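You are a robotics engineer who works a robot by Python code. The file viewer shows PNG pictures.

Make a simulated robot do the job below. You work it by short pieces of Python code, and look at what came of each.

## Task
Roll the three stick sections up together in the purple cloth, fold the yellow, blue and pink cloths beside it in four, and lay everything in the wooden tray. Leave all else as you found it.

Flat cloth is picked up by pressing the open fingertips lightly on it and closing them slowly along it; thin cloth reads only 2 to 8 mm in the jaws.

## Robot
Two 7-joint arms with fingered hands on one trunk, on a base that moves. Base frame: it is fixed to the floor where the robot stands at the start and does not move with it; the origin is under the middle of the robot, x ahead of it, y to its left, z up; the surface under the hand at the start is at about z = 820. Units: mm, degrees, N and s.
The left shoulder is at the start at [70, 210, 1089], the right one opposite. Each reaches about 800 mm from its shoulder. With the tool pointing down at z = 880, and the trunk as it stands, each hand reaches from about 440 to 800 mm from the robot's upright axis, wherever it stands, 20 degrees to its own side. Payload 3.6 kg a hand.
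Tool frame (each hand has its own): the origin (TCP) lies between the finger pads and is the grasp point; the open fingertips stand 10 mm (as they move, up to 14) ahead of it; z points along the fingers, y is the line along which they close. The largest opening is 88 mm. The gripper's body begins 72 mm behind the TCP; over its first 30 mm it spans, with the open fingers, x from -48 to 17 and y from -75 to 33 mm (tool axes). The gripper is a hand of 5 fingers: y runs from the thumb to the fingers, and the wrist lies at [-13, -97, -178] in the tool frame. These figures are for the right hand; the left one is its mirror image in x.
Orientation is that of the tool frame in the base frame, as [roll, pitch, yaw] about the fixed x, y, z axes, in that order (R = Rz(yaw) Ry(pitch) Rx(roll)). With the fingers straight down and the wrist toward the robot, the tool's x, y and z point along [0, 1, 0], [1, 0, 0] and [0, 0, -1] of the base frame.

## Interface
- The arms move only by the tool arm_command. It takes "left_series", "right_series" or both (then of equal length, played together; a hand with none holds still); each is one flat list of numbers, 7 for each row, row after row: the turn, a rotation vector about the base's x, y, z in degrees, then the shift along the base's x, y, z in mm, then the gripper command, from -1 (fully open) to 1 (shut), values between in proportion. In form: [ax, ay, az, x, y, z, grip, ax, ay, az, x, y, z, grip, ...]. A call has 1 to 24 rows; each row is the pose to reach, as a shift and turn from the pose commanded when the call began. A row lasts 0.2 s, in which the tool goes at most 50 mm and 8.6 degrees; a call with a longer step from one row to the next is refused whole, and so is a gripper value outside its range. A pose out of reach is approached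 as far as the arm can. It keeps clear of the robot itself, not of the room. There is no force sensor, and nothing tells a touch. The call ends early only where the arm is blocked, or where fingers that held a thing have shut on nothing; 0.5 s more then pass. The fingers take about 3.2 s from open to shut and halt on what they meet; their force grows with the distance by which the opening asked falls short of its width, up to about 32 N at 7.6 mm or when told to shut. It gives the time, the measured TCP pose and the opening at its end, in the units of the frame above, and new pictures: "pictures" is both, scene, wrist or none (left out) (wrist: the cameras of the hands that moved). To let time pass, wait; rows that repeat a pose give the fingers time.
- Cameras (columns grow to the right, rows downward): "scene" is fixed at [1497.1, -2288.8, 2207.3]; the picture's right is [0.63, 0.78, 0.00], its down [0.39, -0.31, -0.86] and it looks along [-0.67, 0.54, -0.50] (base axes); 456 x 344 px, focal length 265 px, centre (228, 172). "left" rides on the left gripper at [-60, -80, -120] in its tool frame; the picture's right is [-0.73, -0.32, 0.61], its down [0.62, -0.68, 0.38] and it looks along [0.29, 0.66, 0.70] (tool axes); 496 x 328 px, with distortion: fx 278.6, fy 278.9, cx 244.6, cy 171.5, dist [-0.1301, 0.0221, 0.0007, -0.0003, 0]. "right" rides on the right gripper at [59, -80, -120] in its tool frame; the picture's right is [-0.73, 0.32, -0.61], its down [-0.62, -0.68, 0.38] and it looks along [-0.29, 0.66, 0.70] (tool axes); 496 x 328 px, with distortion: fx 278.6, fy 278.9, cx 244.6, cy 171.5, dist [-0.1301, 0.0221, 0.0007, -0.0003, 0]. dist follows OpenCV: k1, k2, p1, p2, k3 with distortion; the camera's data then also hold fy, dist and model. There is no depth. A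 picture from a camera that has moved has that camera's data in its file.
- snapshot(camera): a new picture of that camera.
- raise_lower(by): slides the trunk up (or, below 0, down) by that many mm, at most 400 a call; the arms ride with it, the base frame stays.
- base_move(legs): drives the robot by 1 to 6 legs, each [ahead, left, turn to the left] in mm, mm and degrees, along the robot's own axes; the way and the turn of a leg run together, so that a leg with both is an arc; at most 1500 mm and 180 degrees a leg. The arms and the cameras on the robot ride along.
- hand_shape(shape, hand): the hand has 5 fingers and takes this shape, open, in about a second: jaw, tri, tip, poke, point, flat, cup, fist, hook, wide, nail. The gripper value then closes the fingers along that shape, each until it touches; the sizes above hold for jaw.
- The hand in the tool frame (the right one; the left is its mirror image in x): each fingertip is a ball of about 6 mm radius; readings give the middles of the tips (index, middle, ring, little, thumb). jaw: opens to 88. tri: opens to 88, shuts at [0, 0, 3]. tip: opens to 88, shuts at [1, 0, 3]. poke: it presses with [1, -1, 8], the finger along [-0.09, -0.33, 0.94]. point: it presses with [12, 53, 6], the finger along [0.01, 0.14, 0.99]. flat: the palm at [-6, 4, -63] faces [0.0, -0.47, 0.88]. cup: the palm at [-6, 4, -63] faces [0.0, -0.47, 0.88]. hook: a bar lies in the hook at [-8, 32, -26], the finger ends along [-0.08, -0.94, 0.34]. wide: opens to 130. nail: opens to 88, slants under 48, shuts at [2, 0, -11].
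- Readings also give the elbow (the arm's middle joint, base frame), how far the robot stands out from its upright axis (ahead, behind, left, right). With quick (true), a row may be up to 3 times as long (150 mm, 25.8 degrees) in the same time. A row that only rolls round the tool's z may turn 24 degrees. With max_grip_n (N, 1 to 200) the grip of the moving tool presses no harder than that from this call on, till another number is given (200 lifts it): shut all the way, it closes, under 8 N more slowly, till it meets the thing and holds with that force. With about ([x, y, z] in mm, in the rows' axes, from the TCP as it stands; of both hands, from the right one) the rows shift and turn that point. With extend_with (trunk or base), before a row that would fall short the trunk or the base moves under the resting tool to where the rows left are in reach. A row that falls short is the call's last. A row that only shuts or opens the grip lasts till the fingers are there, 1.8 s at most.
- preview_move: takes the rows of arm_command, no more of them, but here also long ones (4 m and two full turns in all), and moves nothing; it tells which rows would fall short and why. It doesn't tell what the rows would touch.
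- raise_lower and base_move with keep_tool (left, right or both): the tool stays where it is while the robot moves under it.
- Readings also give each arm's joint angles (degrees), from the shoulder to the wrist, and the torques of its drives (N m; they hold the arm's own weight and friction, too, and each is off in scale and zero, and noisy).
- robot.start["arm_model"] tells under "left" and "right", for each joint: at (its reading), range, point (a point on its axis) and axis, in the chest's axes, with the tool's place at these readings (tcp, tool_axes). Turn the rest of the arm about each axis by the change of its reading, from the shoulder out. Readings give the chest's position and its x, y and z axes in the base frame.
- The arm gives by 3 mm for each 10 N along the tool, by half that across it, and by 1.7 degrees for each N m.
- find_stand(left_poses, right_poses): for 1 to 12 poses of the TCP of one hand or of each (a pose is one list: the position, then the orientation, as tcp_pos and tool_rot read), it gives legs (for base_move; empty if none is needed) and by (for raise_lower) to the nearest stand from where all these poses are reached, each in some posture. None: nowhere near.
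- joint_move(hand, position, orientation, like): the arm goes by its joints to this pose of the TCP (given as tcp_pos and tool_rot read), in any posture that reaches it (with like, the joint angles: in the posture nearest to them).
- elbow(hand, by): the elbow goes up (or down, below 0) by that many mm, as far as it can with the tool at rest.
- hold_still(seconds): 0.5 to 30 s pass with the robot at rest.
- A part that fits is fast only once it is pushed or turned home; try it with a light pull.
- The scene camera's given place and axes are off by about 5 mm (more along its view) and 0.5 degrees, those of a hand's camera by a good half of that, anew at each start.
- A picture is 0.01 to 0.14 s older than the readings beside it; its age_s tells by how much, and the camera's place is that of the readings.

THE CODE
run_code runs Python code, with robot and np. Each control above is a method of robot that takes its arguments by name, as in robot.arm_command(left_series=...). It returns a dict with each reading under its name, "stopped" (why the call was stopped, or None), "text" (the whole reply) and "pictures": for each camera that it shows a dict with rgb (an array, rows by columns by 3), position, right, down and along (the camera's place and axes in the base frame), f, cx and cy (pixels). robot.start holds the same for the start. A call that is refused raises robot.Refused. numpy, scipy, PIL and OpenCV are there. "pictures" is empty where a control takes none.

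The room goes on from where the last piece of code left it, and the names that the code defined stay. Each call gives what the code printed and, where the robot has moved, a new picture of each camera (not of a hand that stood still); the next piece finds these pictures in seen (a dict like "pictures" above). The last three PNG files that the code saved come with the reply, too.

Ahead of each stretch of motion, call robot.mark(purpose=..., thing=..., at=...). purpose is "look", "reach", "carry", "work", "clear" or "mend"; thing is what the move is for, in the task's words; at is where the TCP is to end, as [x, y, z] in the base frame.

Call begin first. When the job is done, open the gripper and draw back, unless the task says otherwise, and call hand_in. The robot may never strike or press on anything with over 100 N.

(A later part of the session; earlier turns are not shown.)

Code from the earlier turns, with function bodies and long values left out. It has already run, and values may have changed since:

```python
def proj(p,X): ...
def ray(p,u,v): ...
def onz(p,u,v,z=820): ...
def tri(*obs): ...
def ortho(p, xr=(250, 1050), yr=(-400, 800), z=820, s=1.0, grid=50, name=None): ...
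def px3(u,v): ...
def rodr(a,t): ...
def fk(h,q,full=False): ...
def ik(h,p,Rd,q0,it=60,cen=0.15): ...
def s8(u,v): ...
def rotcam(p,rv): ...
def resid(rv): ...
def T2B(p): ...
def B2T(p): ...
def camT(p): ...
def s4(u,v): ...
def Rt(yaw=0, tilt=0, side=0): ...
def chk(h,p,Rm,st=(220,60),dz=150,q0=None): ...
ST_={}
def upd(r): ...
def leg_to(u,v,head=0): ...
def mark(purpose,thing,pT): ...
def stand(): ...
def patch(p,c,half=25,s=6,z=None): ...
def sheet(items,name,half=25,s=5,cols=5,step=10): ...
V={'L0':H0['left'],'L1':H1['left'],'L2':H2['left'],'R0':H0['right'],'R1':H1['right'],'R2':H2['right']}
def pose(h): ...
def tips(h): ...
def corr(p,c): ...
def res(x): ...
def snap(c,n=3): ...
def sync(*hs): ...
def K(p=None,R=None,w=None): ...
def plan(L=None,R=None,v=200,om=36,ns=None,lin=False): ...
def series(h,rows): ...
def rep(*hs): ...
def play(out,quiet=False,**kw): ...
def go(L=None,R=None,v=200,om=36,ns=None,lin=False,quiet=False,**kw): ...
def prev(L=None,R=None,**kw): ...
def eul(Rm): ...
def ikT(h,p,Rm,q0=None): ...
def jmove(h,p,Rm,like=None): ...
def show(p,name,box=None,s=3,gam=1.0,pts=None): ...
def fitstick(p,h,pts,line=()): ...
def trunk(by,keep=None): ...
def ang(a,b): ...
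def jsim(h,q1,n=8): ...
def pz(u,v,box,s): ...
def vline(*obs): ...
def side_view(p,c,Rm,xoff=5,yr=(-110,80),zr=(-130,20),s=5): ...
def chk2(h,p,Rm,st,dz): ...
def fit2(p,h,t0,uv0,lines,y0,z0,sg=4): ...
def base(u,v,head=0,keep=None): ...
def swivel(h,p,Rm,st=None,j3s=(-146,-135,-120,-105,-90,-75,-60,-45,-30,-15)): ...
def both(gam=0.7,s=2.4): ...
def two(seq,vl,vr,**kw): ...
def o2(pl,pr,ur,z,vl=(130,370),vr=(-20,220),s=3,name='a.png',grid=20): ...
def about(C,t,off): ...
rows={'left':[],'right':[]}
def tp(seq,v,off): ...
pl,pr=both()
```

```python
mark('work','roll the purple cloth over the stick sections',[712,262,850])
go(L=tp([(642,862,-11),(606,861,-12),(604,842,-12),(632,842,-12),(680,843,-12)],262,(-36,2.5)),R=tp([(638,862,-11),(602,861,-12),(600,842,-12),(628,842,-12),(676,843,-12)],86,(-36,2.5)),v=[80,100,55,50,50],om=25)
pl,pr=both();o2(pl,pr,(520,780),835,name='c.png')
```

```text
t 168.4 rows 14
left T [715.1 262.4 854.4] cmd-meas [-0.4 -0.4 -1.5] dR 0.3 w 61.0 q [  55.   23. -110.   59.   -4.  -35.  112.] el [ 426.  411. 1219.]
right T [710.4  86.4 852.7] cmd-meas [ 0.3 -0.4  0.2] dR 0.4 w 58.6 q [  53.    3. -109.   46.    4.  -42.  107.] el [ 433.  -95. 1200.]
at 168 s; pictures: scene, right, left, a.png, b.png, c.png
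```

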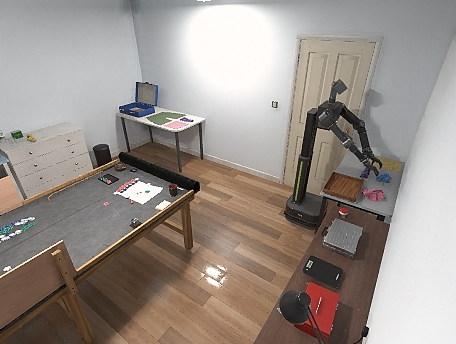

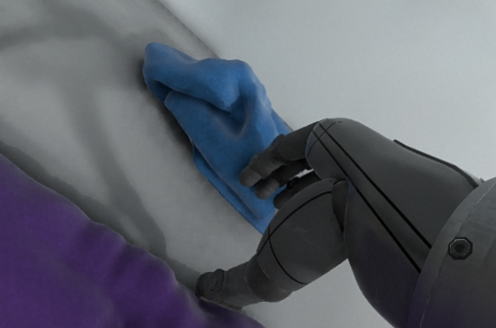

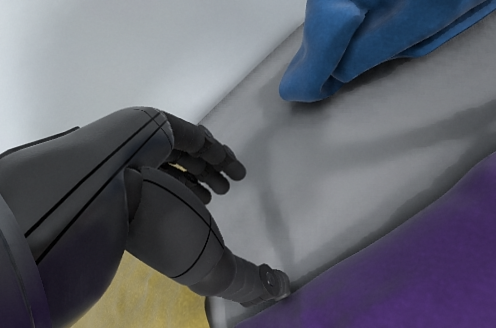

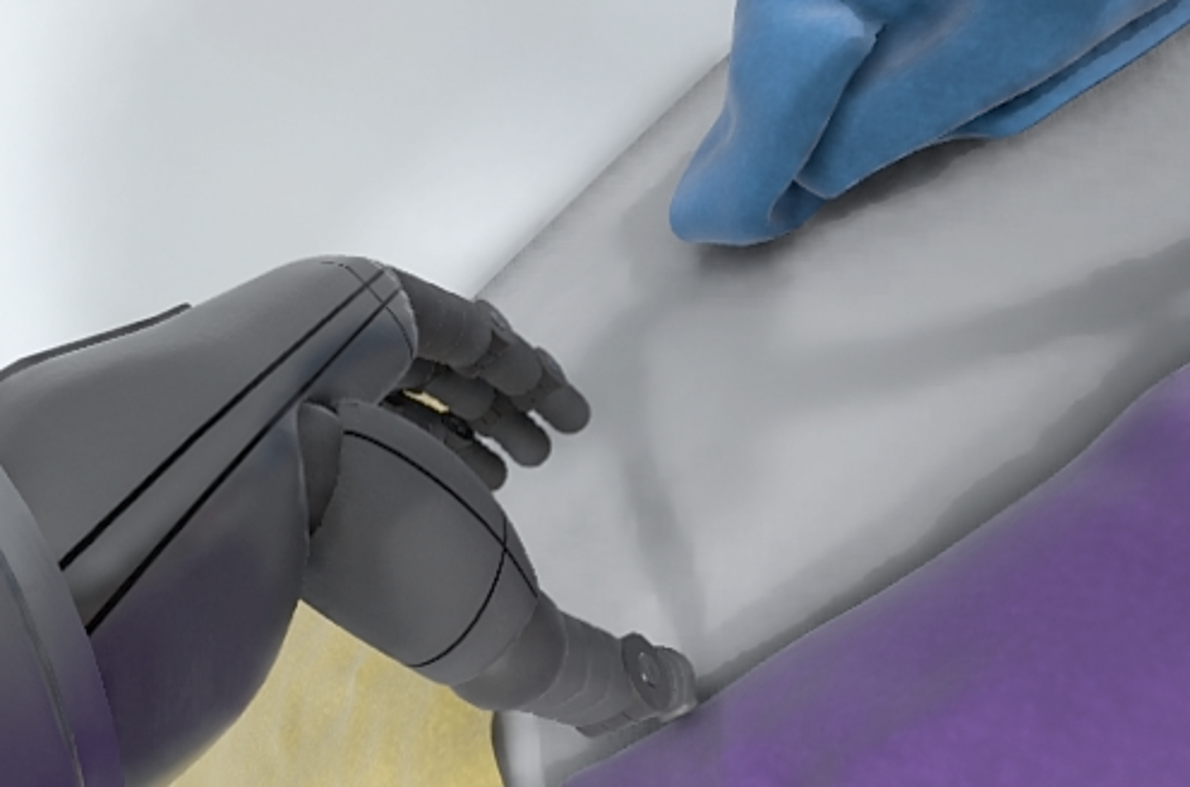

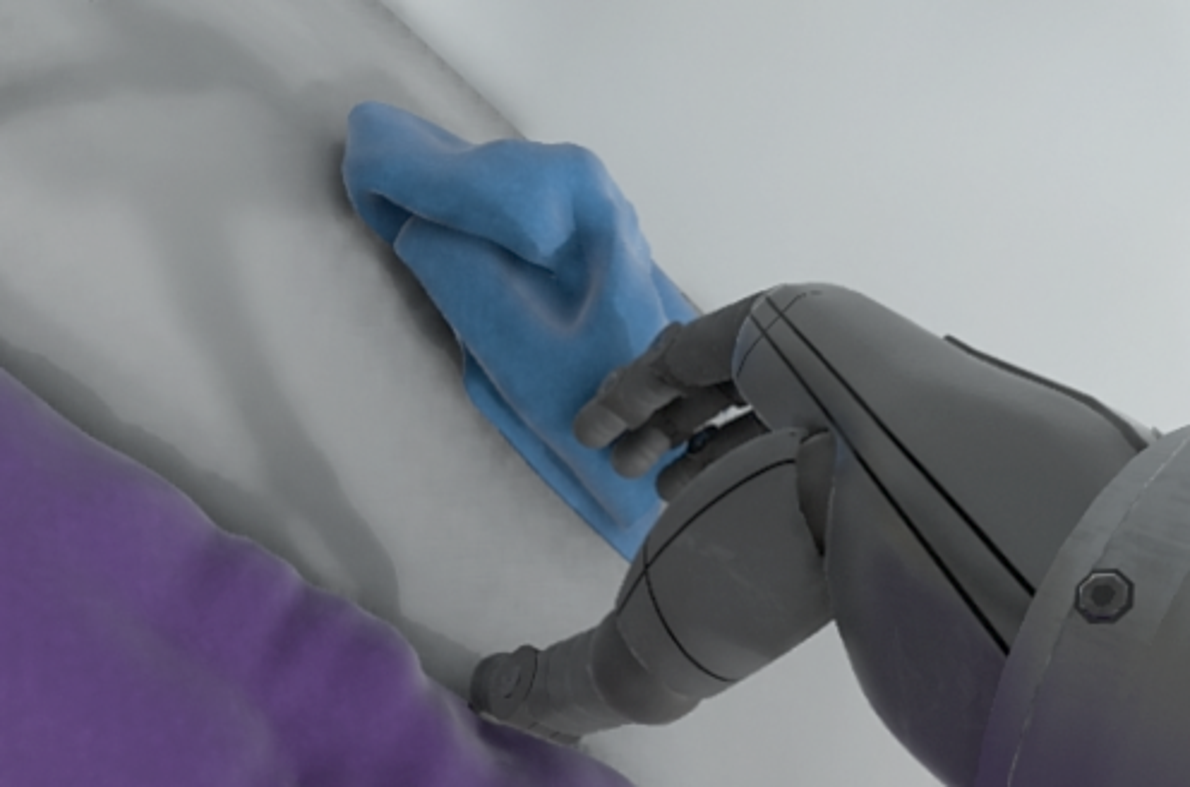

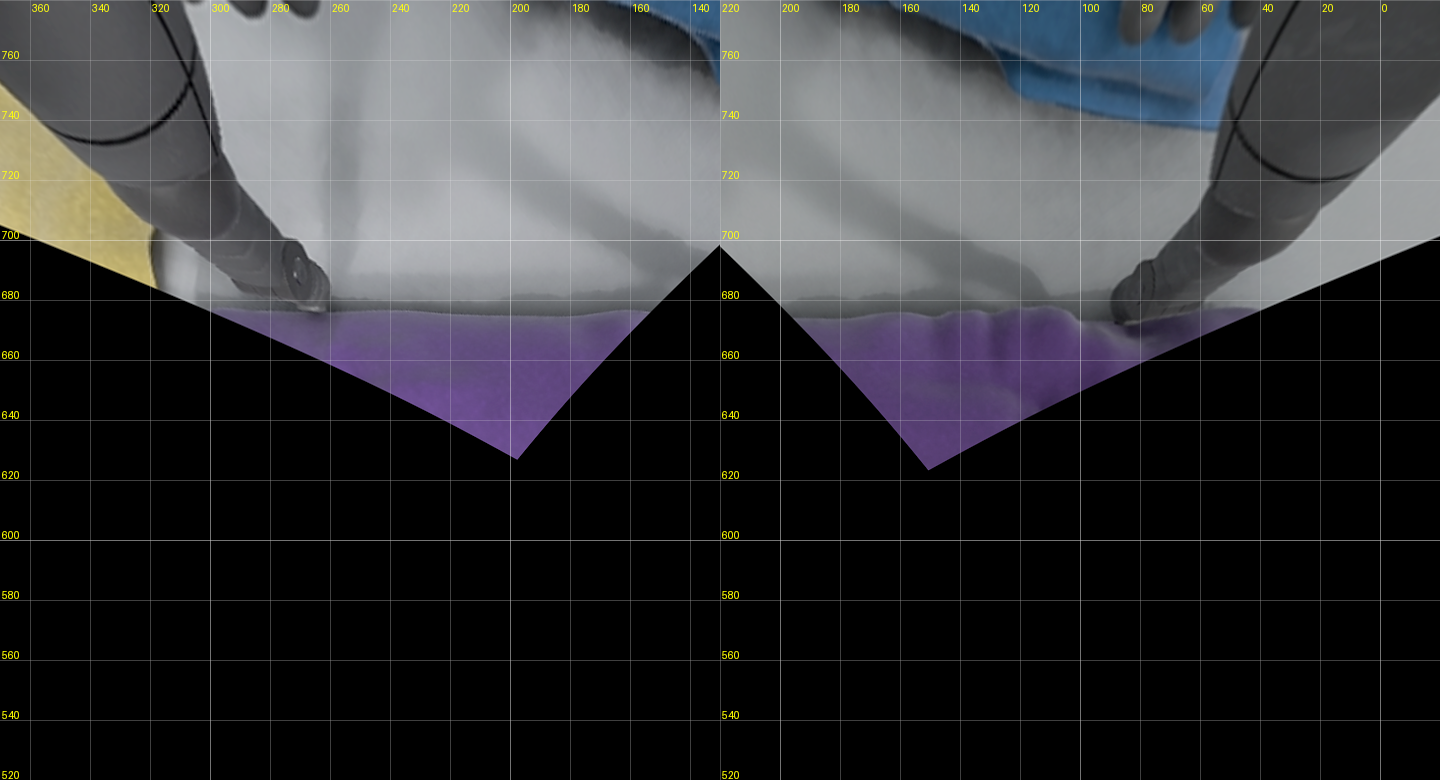

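```python
go(L=tp([(680,864,-11),(622,864,-10)],262,(-36,2.5)),R=tp([(676,864,-11),(618,864,-10)],86,(-36,2.5)),v=[80,110],om=25)
pl,pr=both();o2(pl,pr,(520,780),835,name='c.png')
```

```text
t 169.9 rows 5
left T [658.5 262.5 873.6] cmd-meas [-1.4 -0.5 -0.9] dR 0.4 w 61.0 q [  57.   32. -112.   80.   -4.  -47.  112.] el [ 414.  454. 1234.]
right T [653.3  86.2 872.3] cmd-meas [-0.2 -0.2  0.4] dR 0.2 w 58.9 q [  55.   12. -112.   70.    4.  -56.  110.] el [ 439. -142. 1212.]
at 170 s; pictures: scene, right, left, a.png, b.png, c.png
```

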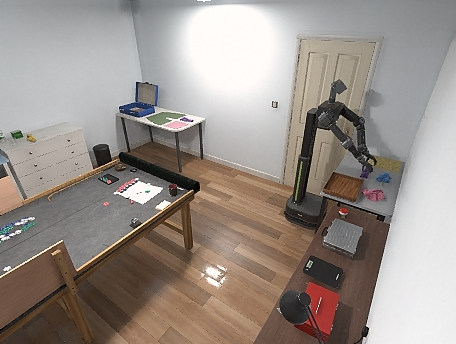

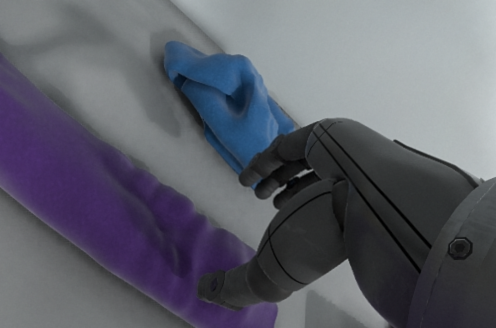

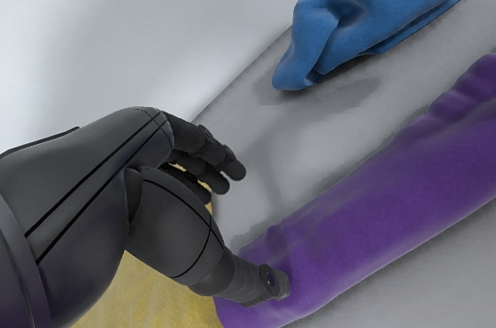

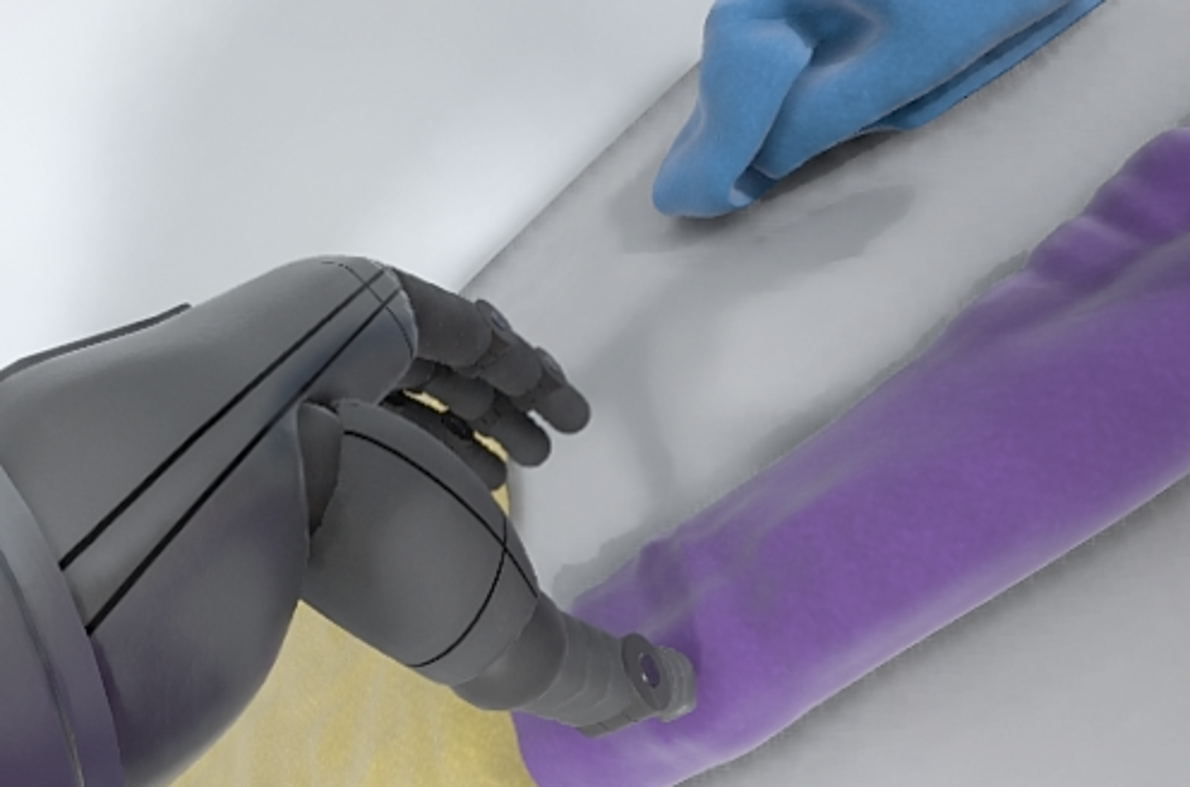

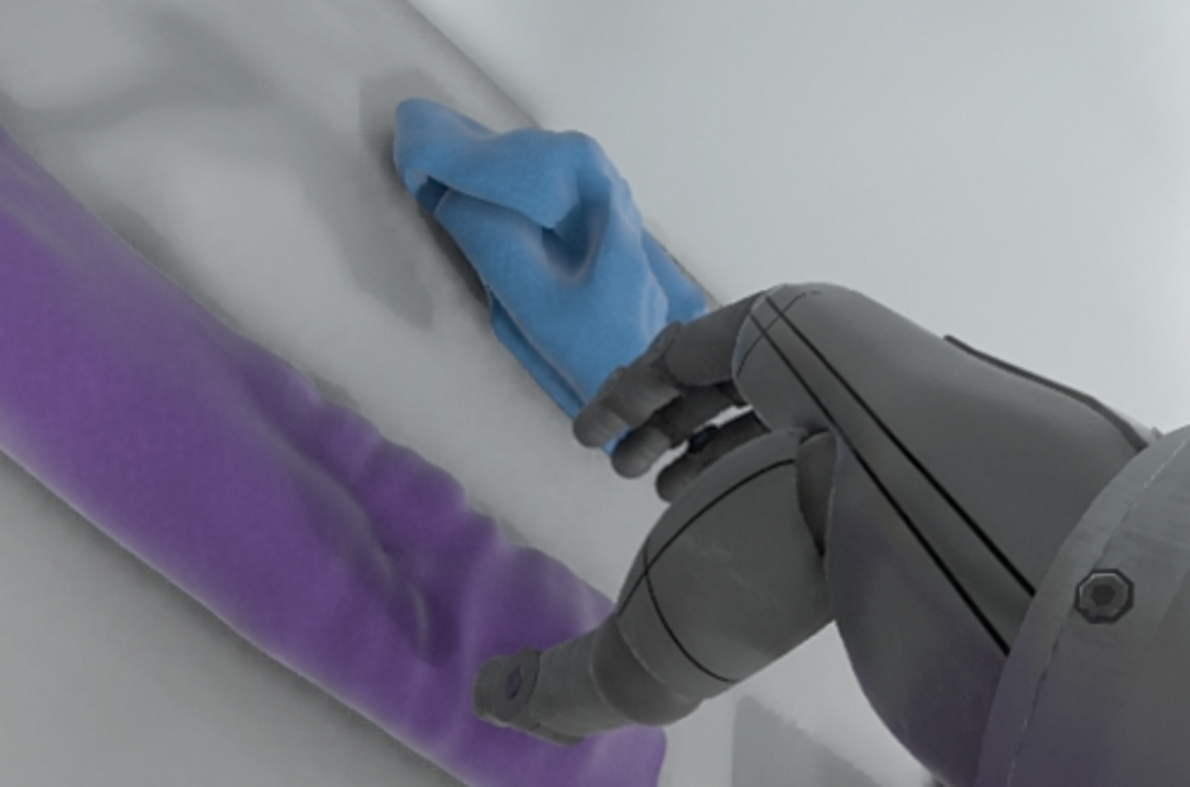

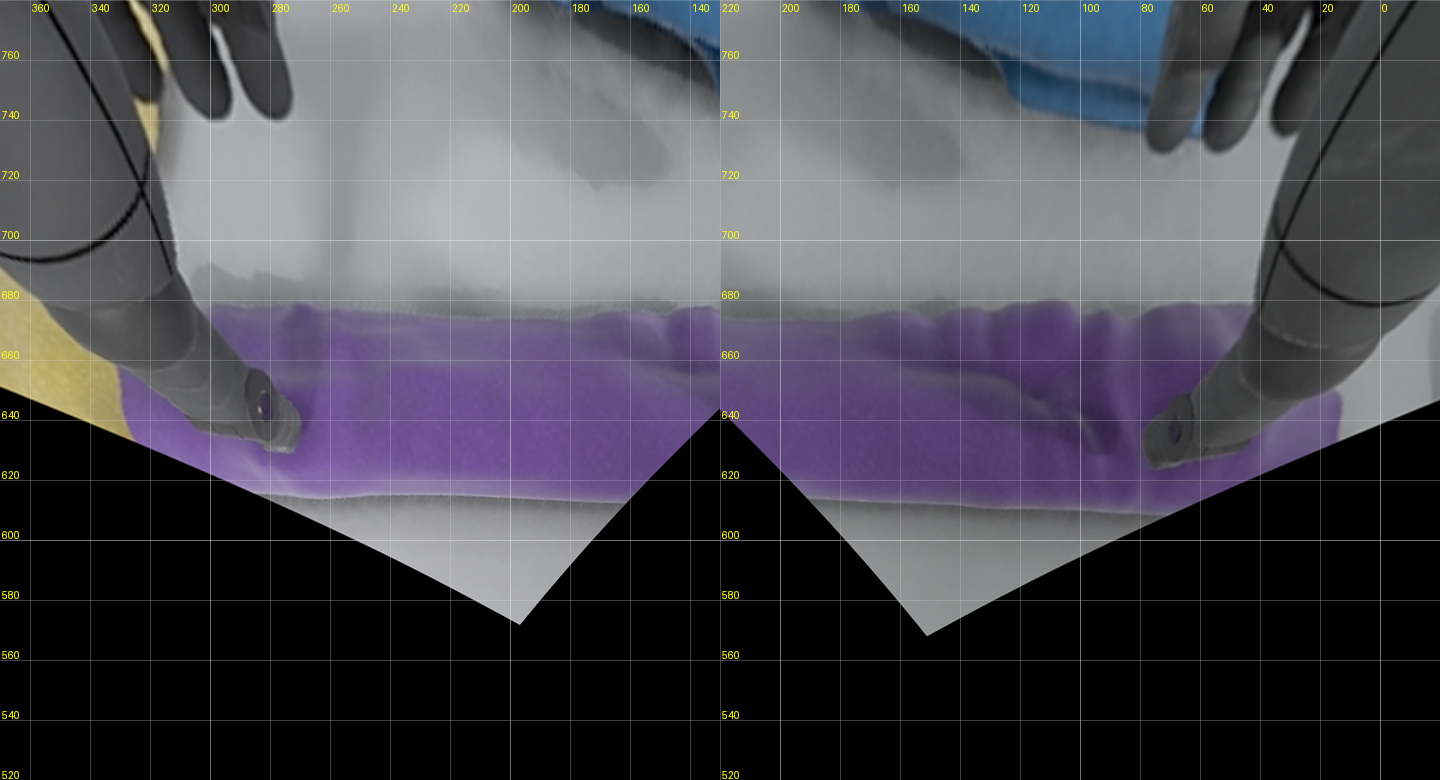

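```python
go(L=tp([(624,841.5,-11),(650,841.5,-12),(698,842,-14)],262,(-36,2.5)),R=tp([(620,841,-11),(646,841,-12),(692,841.5,-14)],86,(-36,2.5)),v=[55,45,45],om=25)
mark('reach','roll',[670,240,875])
go(L=tp([(698,868,-12),(632,872,-3)],262,(-36,2.5)),R=tp([(692,868,-12),(628,872,-3)],86,(-36,2.5)),v=[80,110],om=25)
pl,pr=both();o2(pl,pr,(520,780),835,name='c.png')
```

```text
t 172.9 rows 12
left T [733.1 262.2 855.6] cmd-meas [-0.7 -0.2 -2.5] dR 0.9 w 60.5 q [  55.   20. -111.   53.   -5.  -32.  114.] el [ 430.  396. 1217.]
right T [726.1  86.  852.7] cmd-meas [ 0.2  0.  -0.1] dR 0.4 w 62.6 q [  52.    0. -109.   39.    1.  -39.  108.] el [ 428.  -79. 1197.]
t 174.7 rows 5
left T [668.9 262.1 877.2] cmd-meas [-1.  -0.1 -0.8] dR 0.3 w 59.9 q [  63.   29. -117.   77.   12.  -41.  104.] el [ 435.  443. 1256.]
right T [664.2  86.1 876.2] cmd-meas [-0.3 -0.1  0.2] dR 0.2 w 59.1 q [  58.   11. -110.   67.   16.  -52.  100.] el [ 448. -137. 1223.]
at 175 s; pictures: scene, right, left, a.png, b.png, c.png
```

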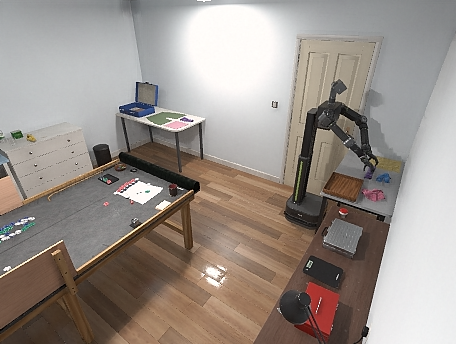

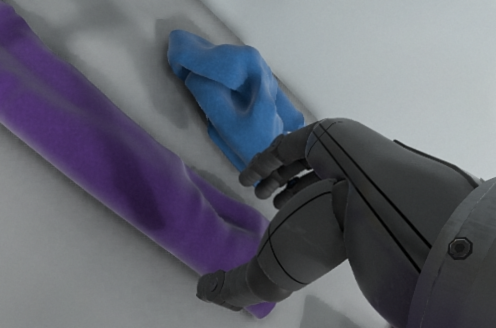

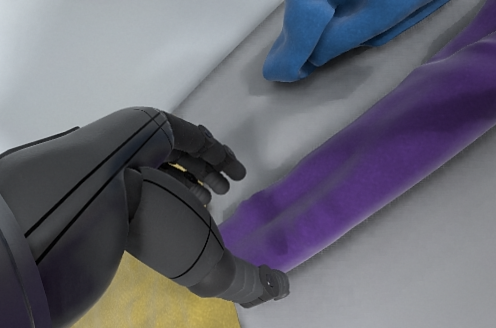

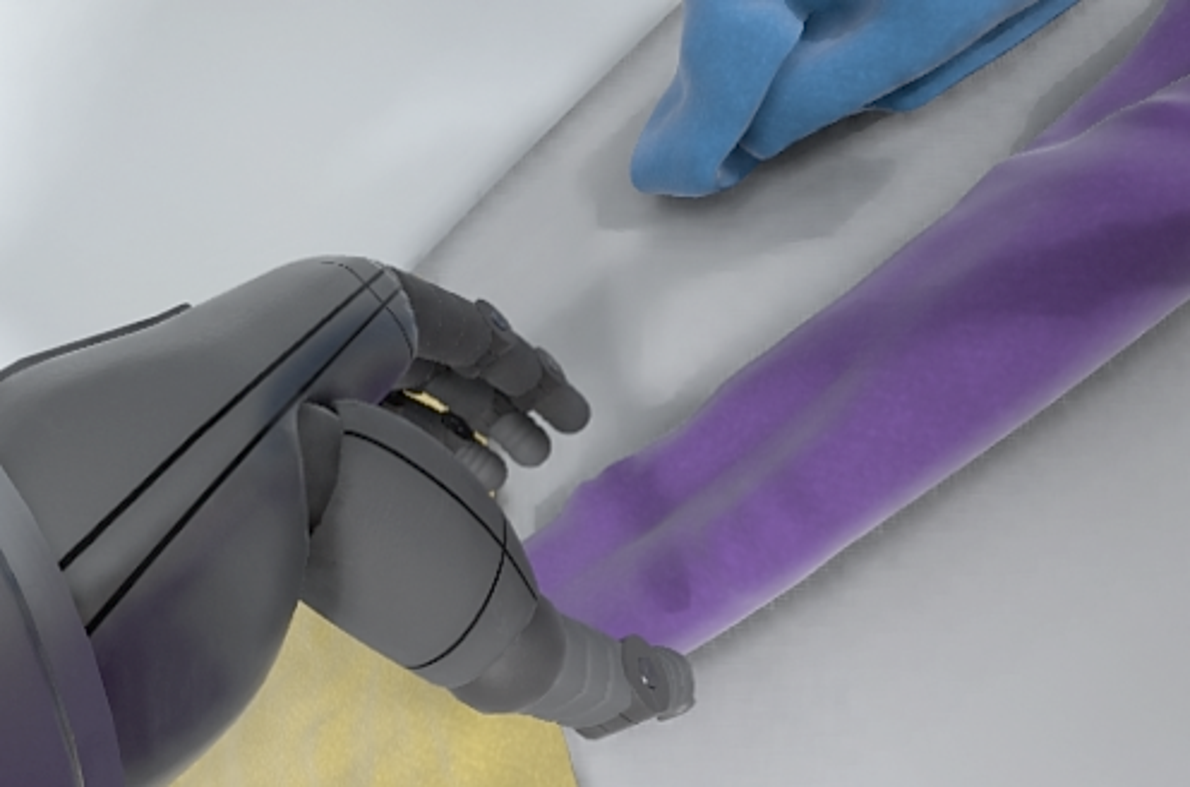

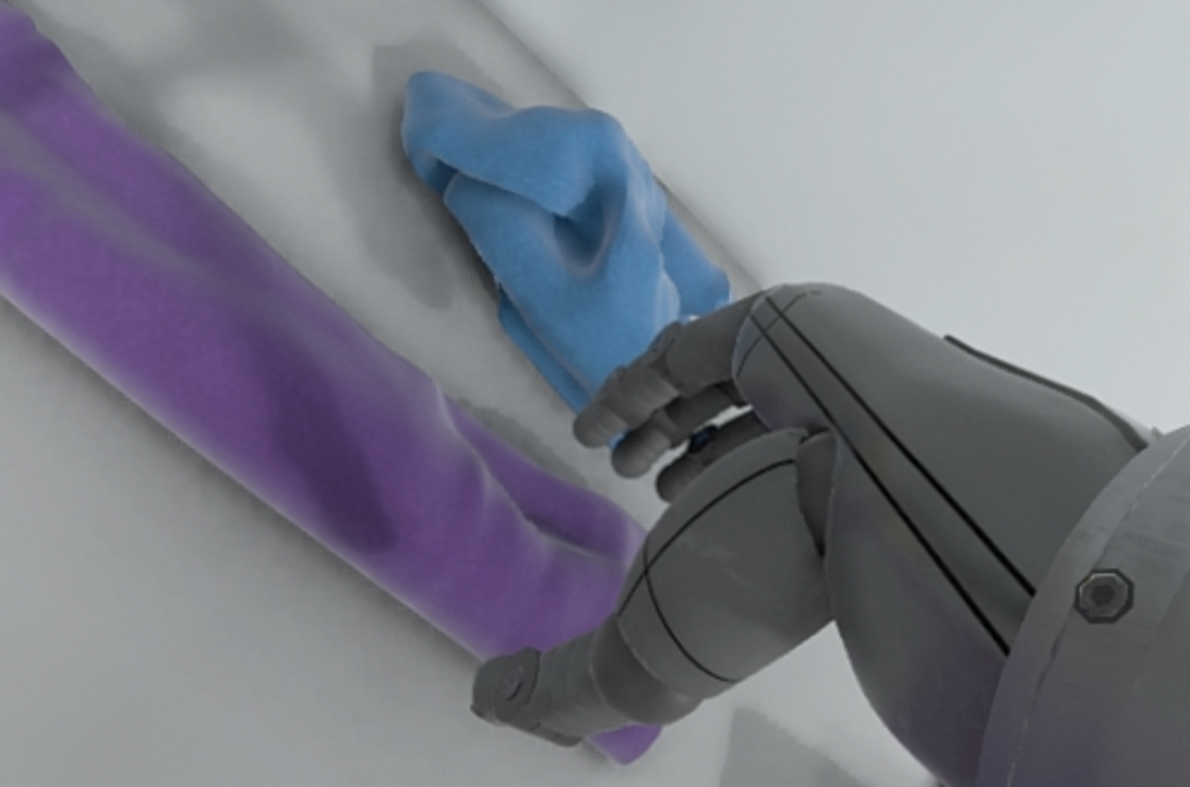

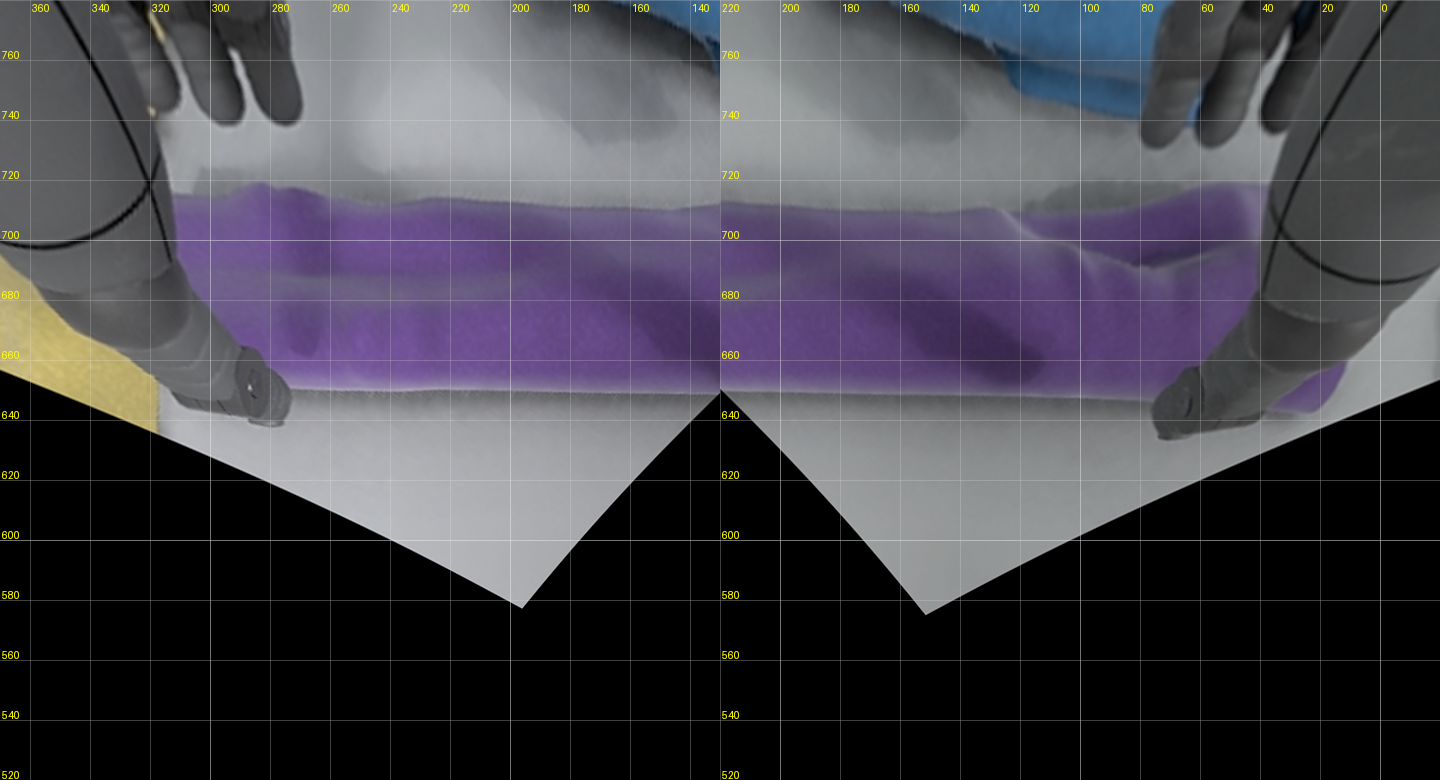

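```python
X,e=tri((V['R0'],*px3(266,356)),(V['R9'],*px3(742,622)));print('far-left rim',X,e)
X2,e=tri((V['R9'],*px3(72,256)),(V['R10'],*pz(85,520,(0,0),4.5)));print('near-left rim',X2,e)
X3,e=tri((V['R0'],*px3(256,412)),(V['R9'],*px3(695,655)));print('far-left floor',X3,e)
zr=X[2]
ortho(V['R1'],(330,760),(-520,-20),zr,s=2,grid=20,name='a.png')
ortho(V['R9'],(330,760),(-520,-20),zr,s=2,grid=20,name='b.png')
```

```text
far-left rim [668.6 -89.1 866.1] [0.2737504910778068, 0.27375049107779875]
near-left rim [399.9 -86.6 861. ] [0.7661783690351318, 0.7661783690352331]
far-left floor [669.3 -92.9 830.1] [1.7390865121575478, 1.7390865121576973]
at 175 s; pictures: a.png, b.png
```

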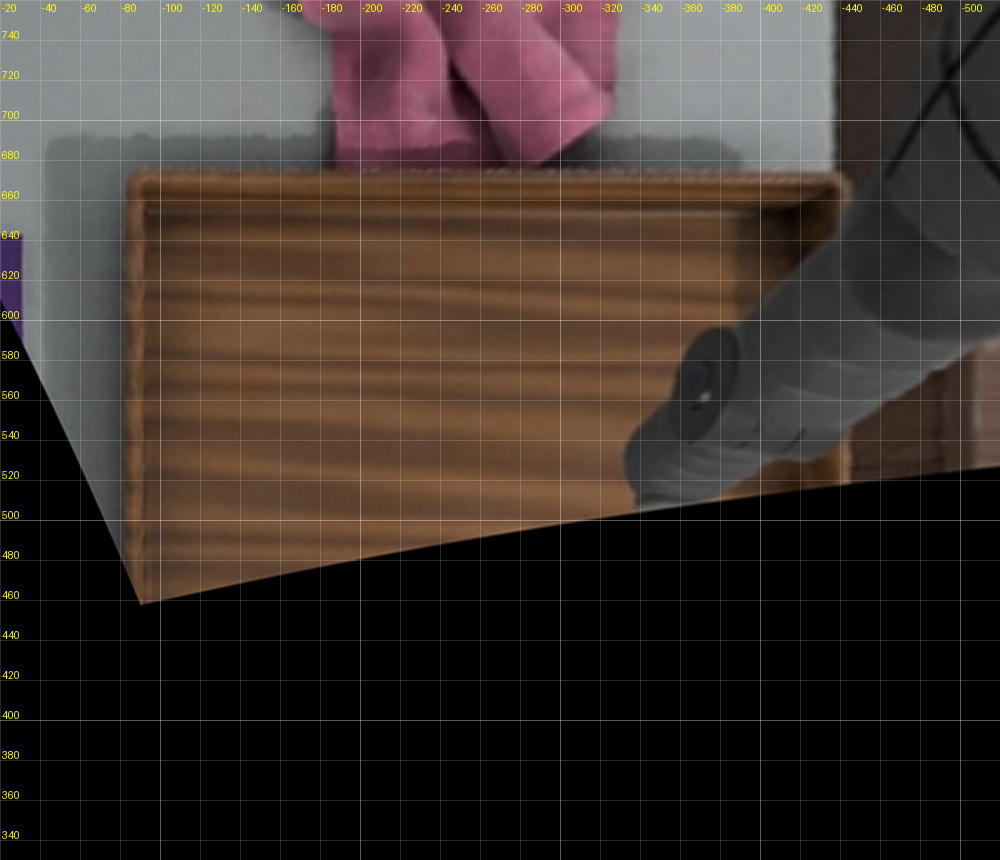

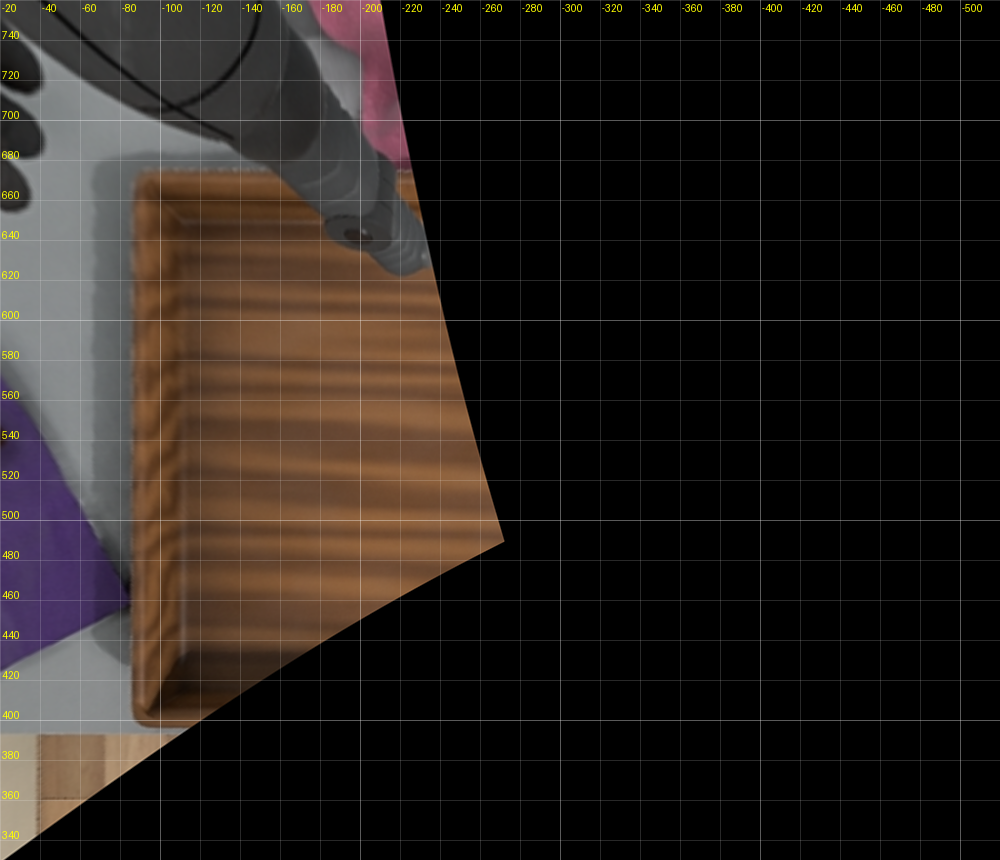

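```python
mark('reach','roll',[682,262,830])
go(L=[K([682,262,858],Rt(0),78),K([682,262,830])],R=[K([680,88,858],Rt(0),78),K([680,88,830])],v=[40,45],quiet=True)
go(L=[K(w=0)],R=[K(w=0)],max_grip_n=10,quiet=True)
go(L=[K(w=0)],R=[K(w=0)])
print(ST_['left_fingertips'],ST_['right_fingertips'])
pl,pr=both();o2(pl,pr,(520,780),835,name='c.png')
```

```text
t 182.2 rows 1
left T [683.  261.6 831.4] cmd-meas [-1.   0.4 -1.4] dR 0.4 w 11.1 q [  58.   22. -117.   59.   18.  -32.  100.] el [ 434.  404. 1227.]
right T [680.3  88.4 829.7] cmd-meas [-0.3 -0.4  0.3] dR 0.2 w 11.6 q [  52.    2. -109.   44.   22.  -39.   93.] el [ 432.  -90. 1200.]
[[-4.6, 6.2, 3.9], [9.0, -2.0, 2.6], [23.0, 11.9, -0.5], [38.0, -0.7, -10.1], [0.4, -28.8, 2.0]] [[2.0, 2.9, 3.1], [-8.9, -4.8, 1.9], [-22.9, 0.5, -0.9], [-35.3, 29.2, -10.0], [-1.5, -26.9, 2.1]]
at 182 s; pictures: scene, right, left, a.png, b.png, c.png
```

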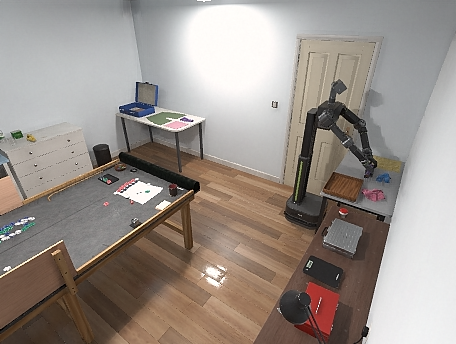

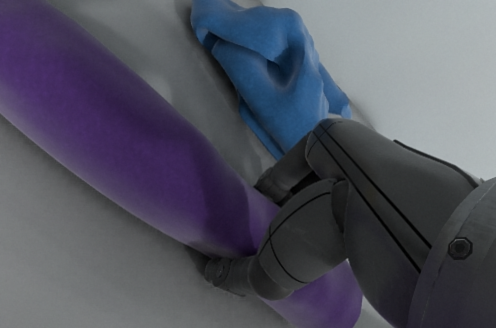

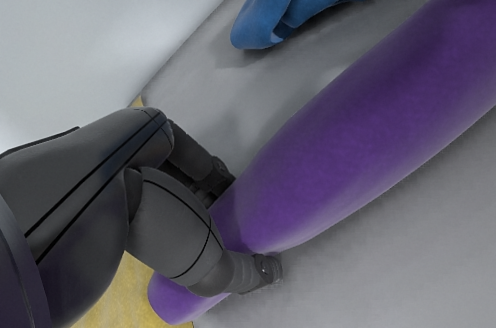

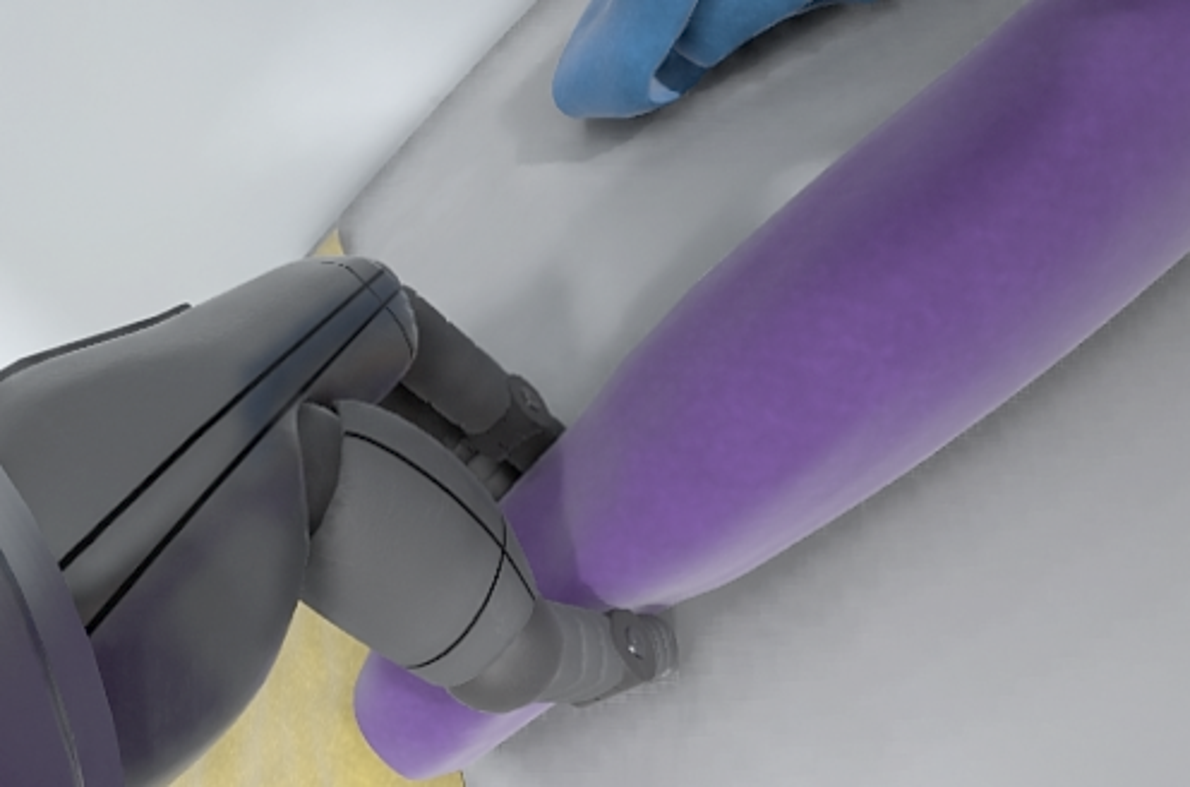

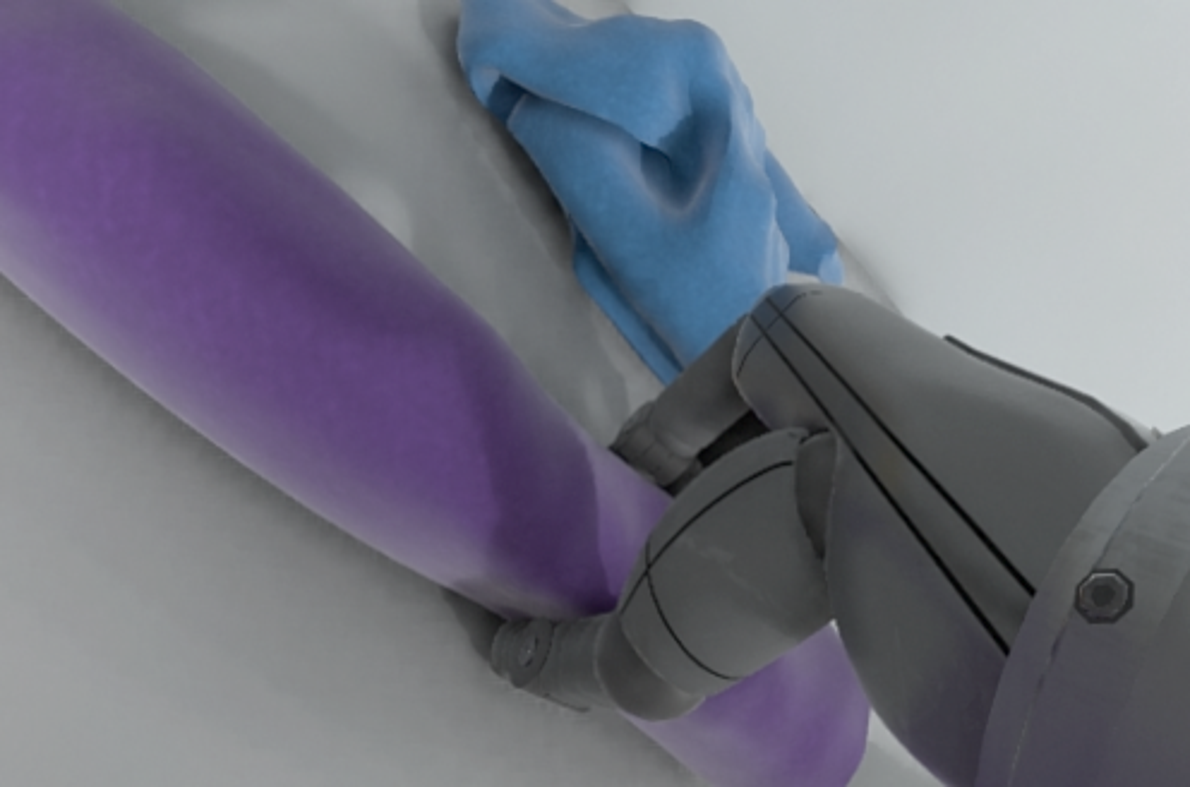

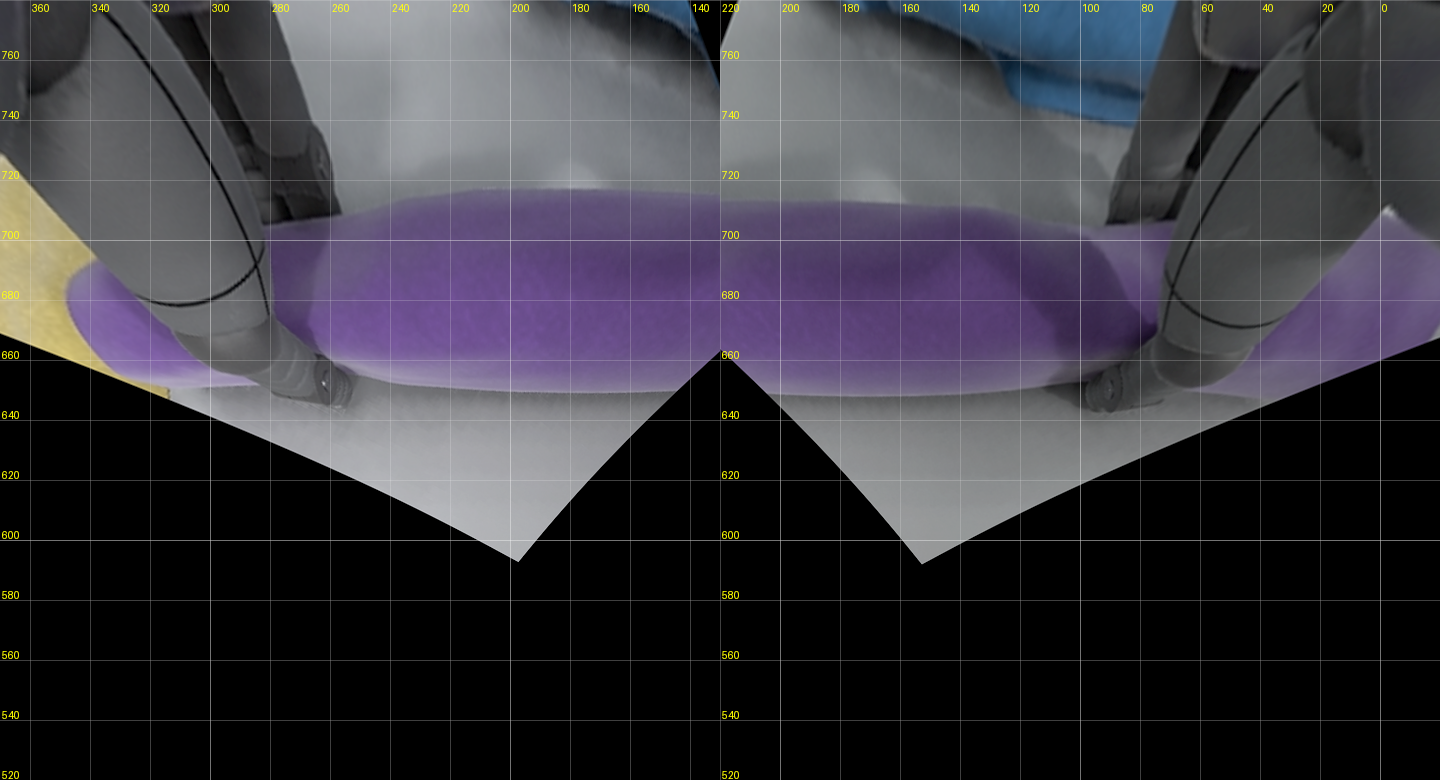

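```python
mark('carry','roll',[622,-176,842])
go(L=[K([680,262,860]),K([645,240,915])],R=[K([678,88,859]),K([643,66,914])],v=[50,90])
print(ST_['left_fingertips'],ST_['right_fingertips'])
pl,pr=both();show(snap('scene',3),'c.png',(330,130,410,210),12)
```

```text
t 184.5 rows 8
left T [646.  239.9 915.6] cmd-meas [-1.   0.1 -0.6] dR 0.2 w 11.1 q [  69.   31. -118.   89.   19.  -49.  102.] el [ 443.  453. 1282.]
right T [643.6  66.2 913.8] cmd-meas [-0.6 -0.2  0.2] dR 0.1 w 10.5 q [  63.   19. -111.   82.   21.  -58.   99.] el [ 457. -178. 1251.]
[[-4.7, 6.0, 4.5], [9.0, -2.0, 2.6], [23.0, 11.9, -0.5], [36.3, 1.0, -10.4], [0.4, -28.8, 2.0]] [[2.0, 2.9, 3.1], [-8.4, -3.6, 1.6], [-22.9, 0.5, -0.9], [-34.9, 22.3, -10.0], [0.1, -27.3, 2.7]]
at 185 s; pictures: scene, right, left, a.png, b.png, c.png
```

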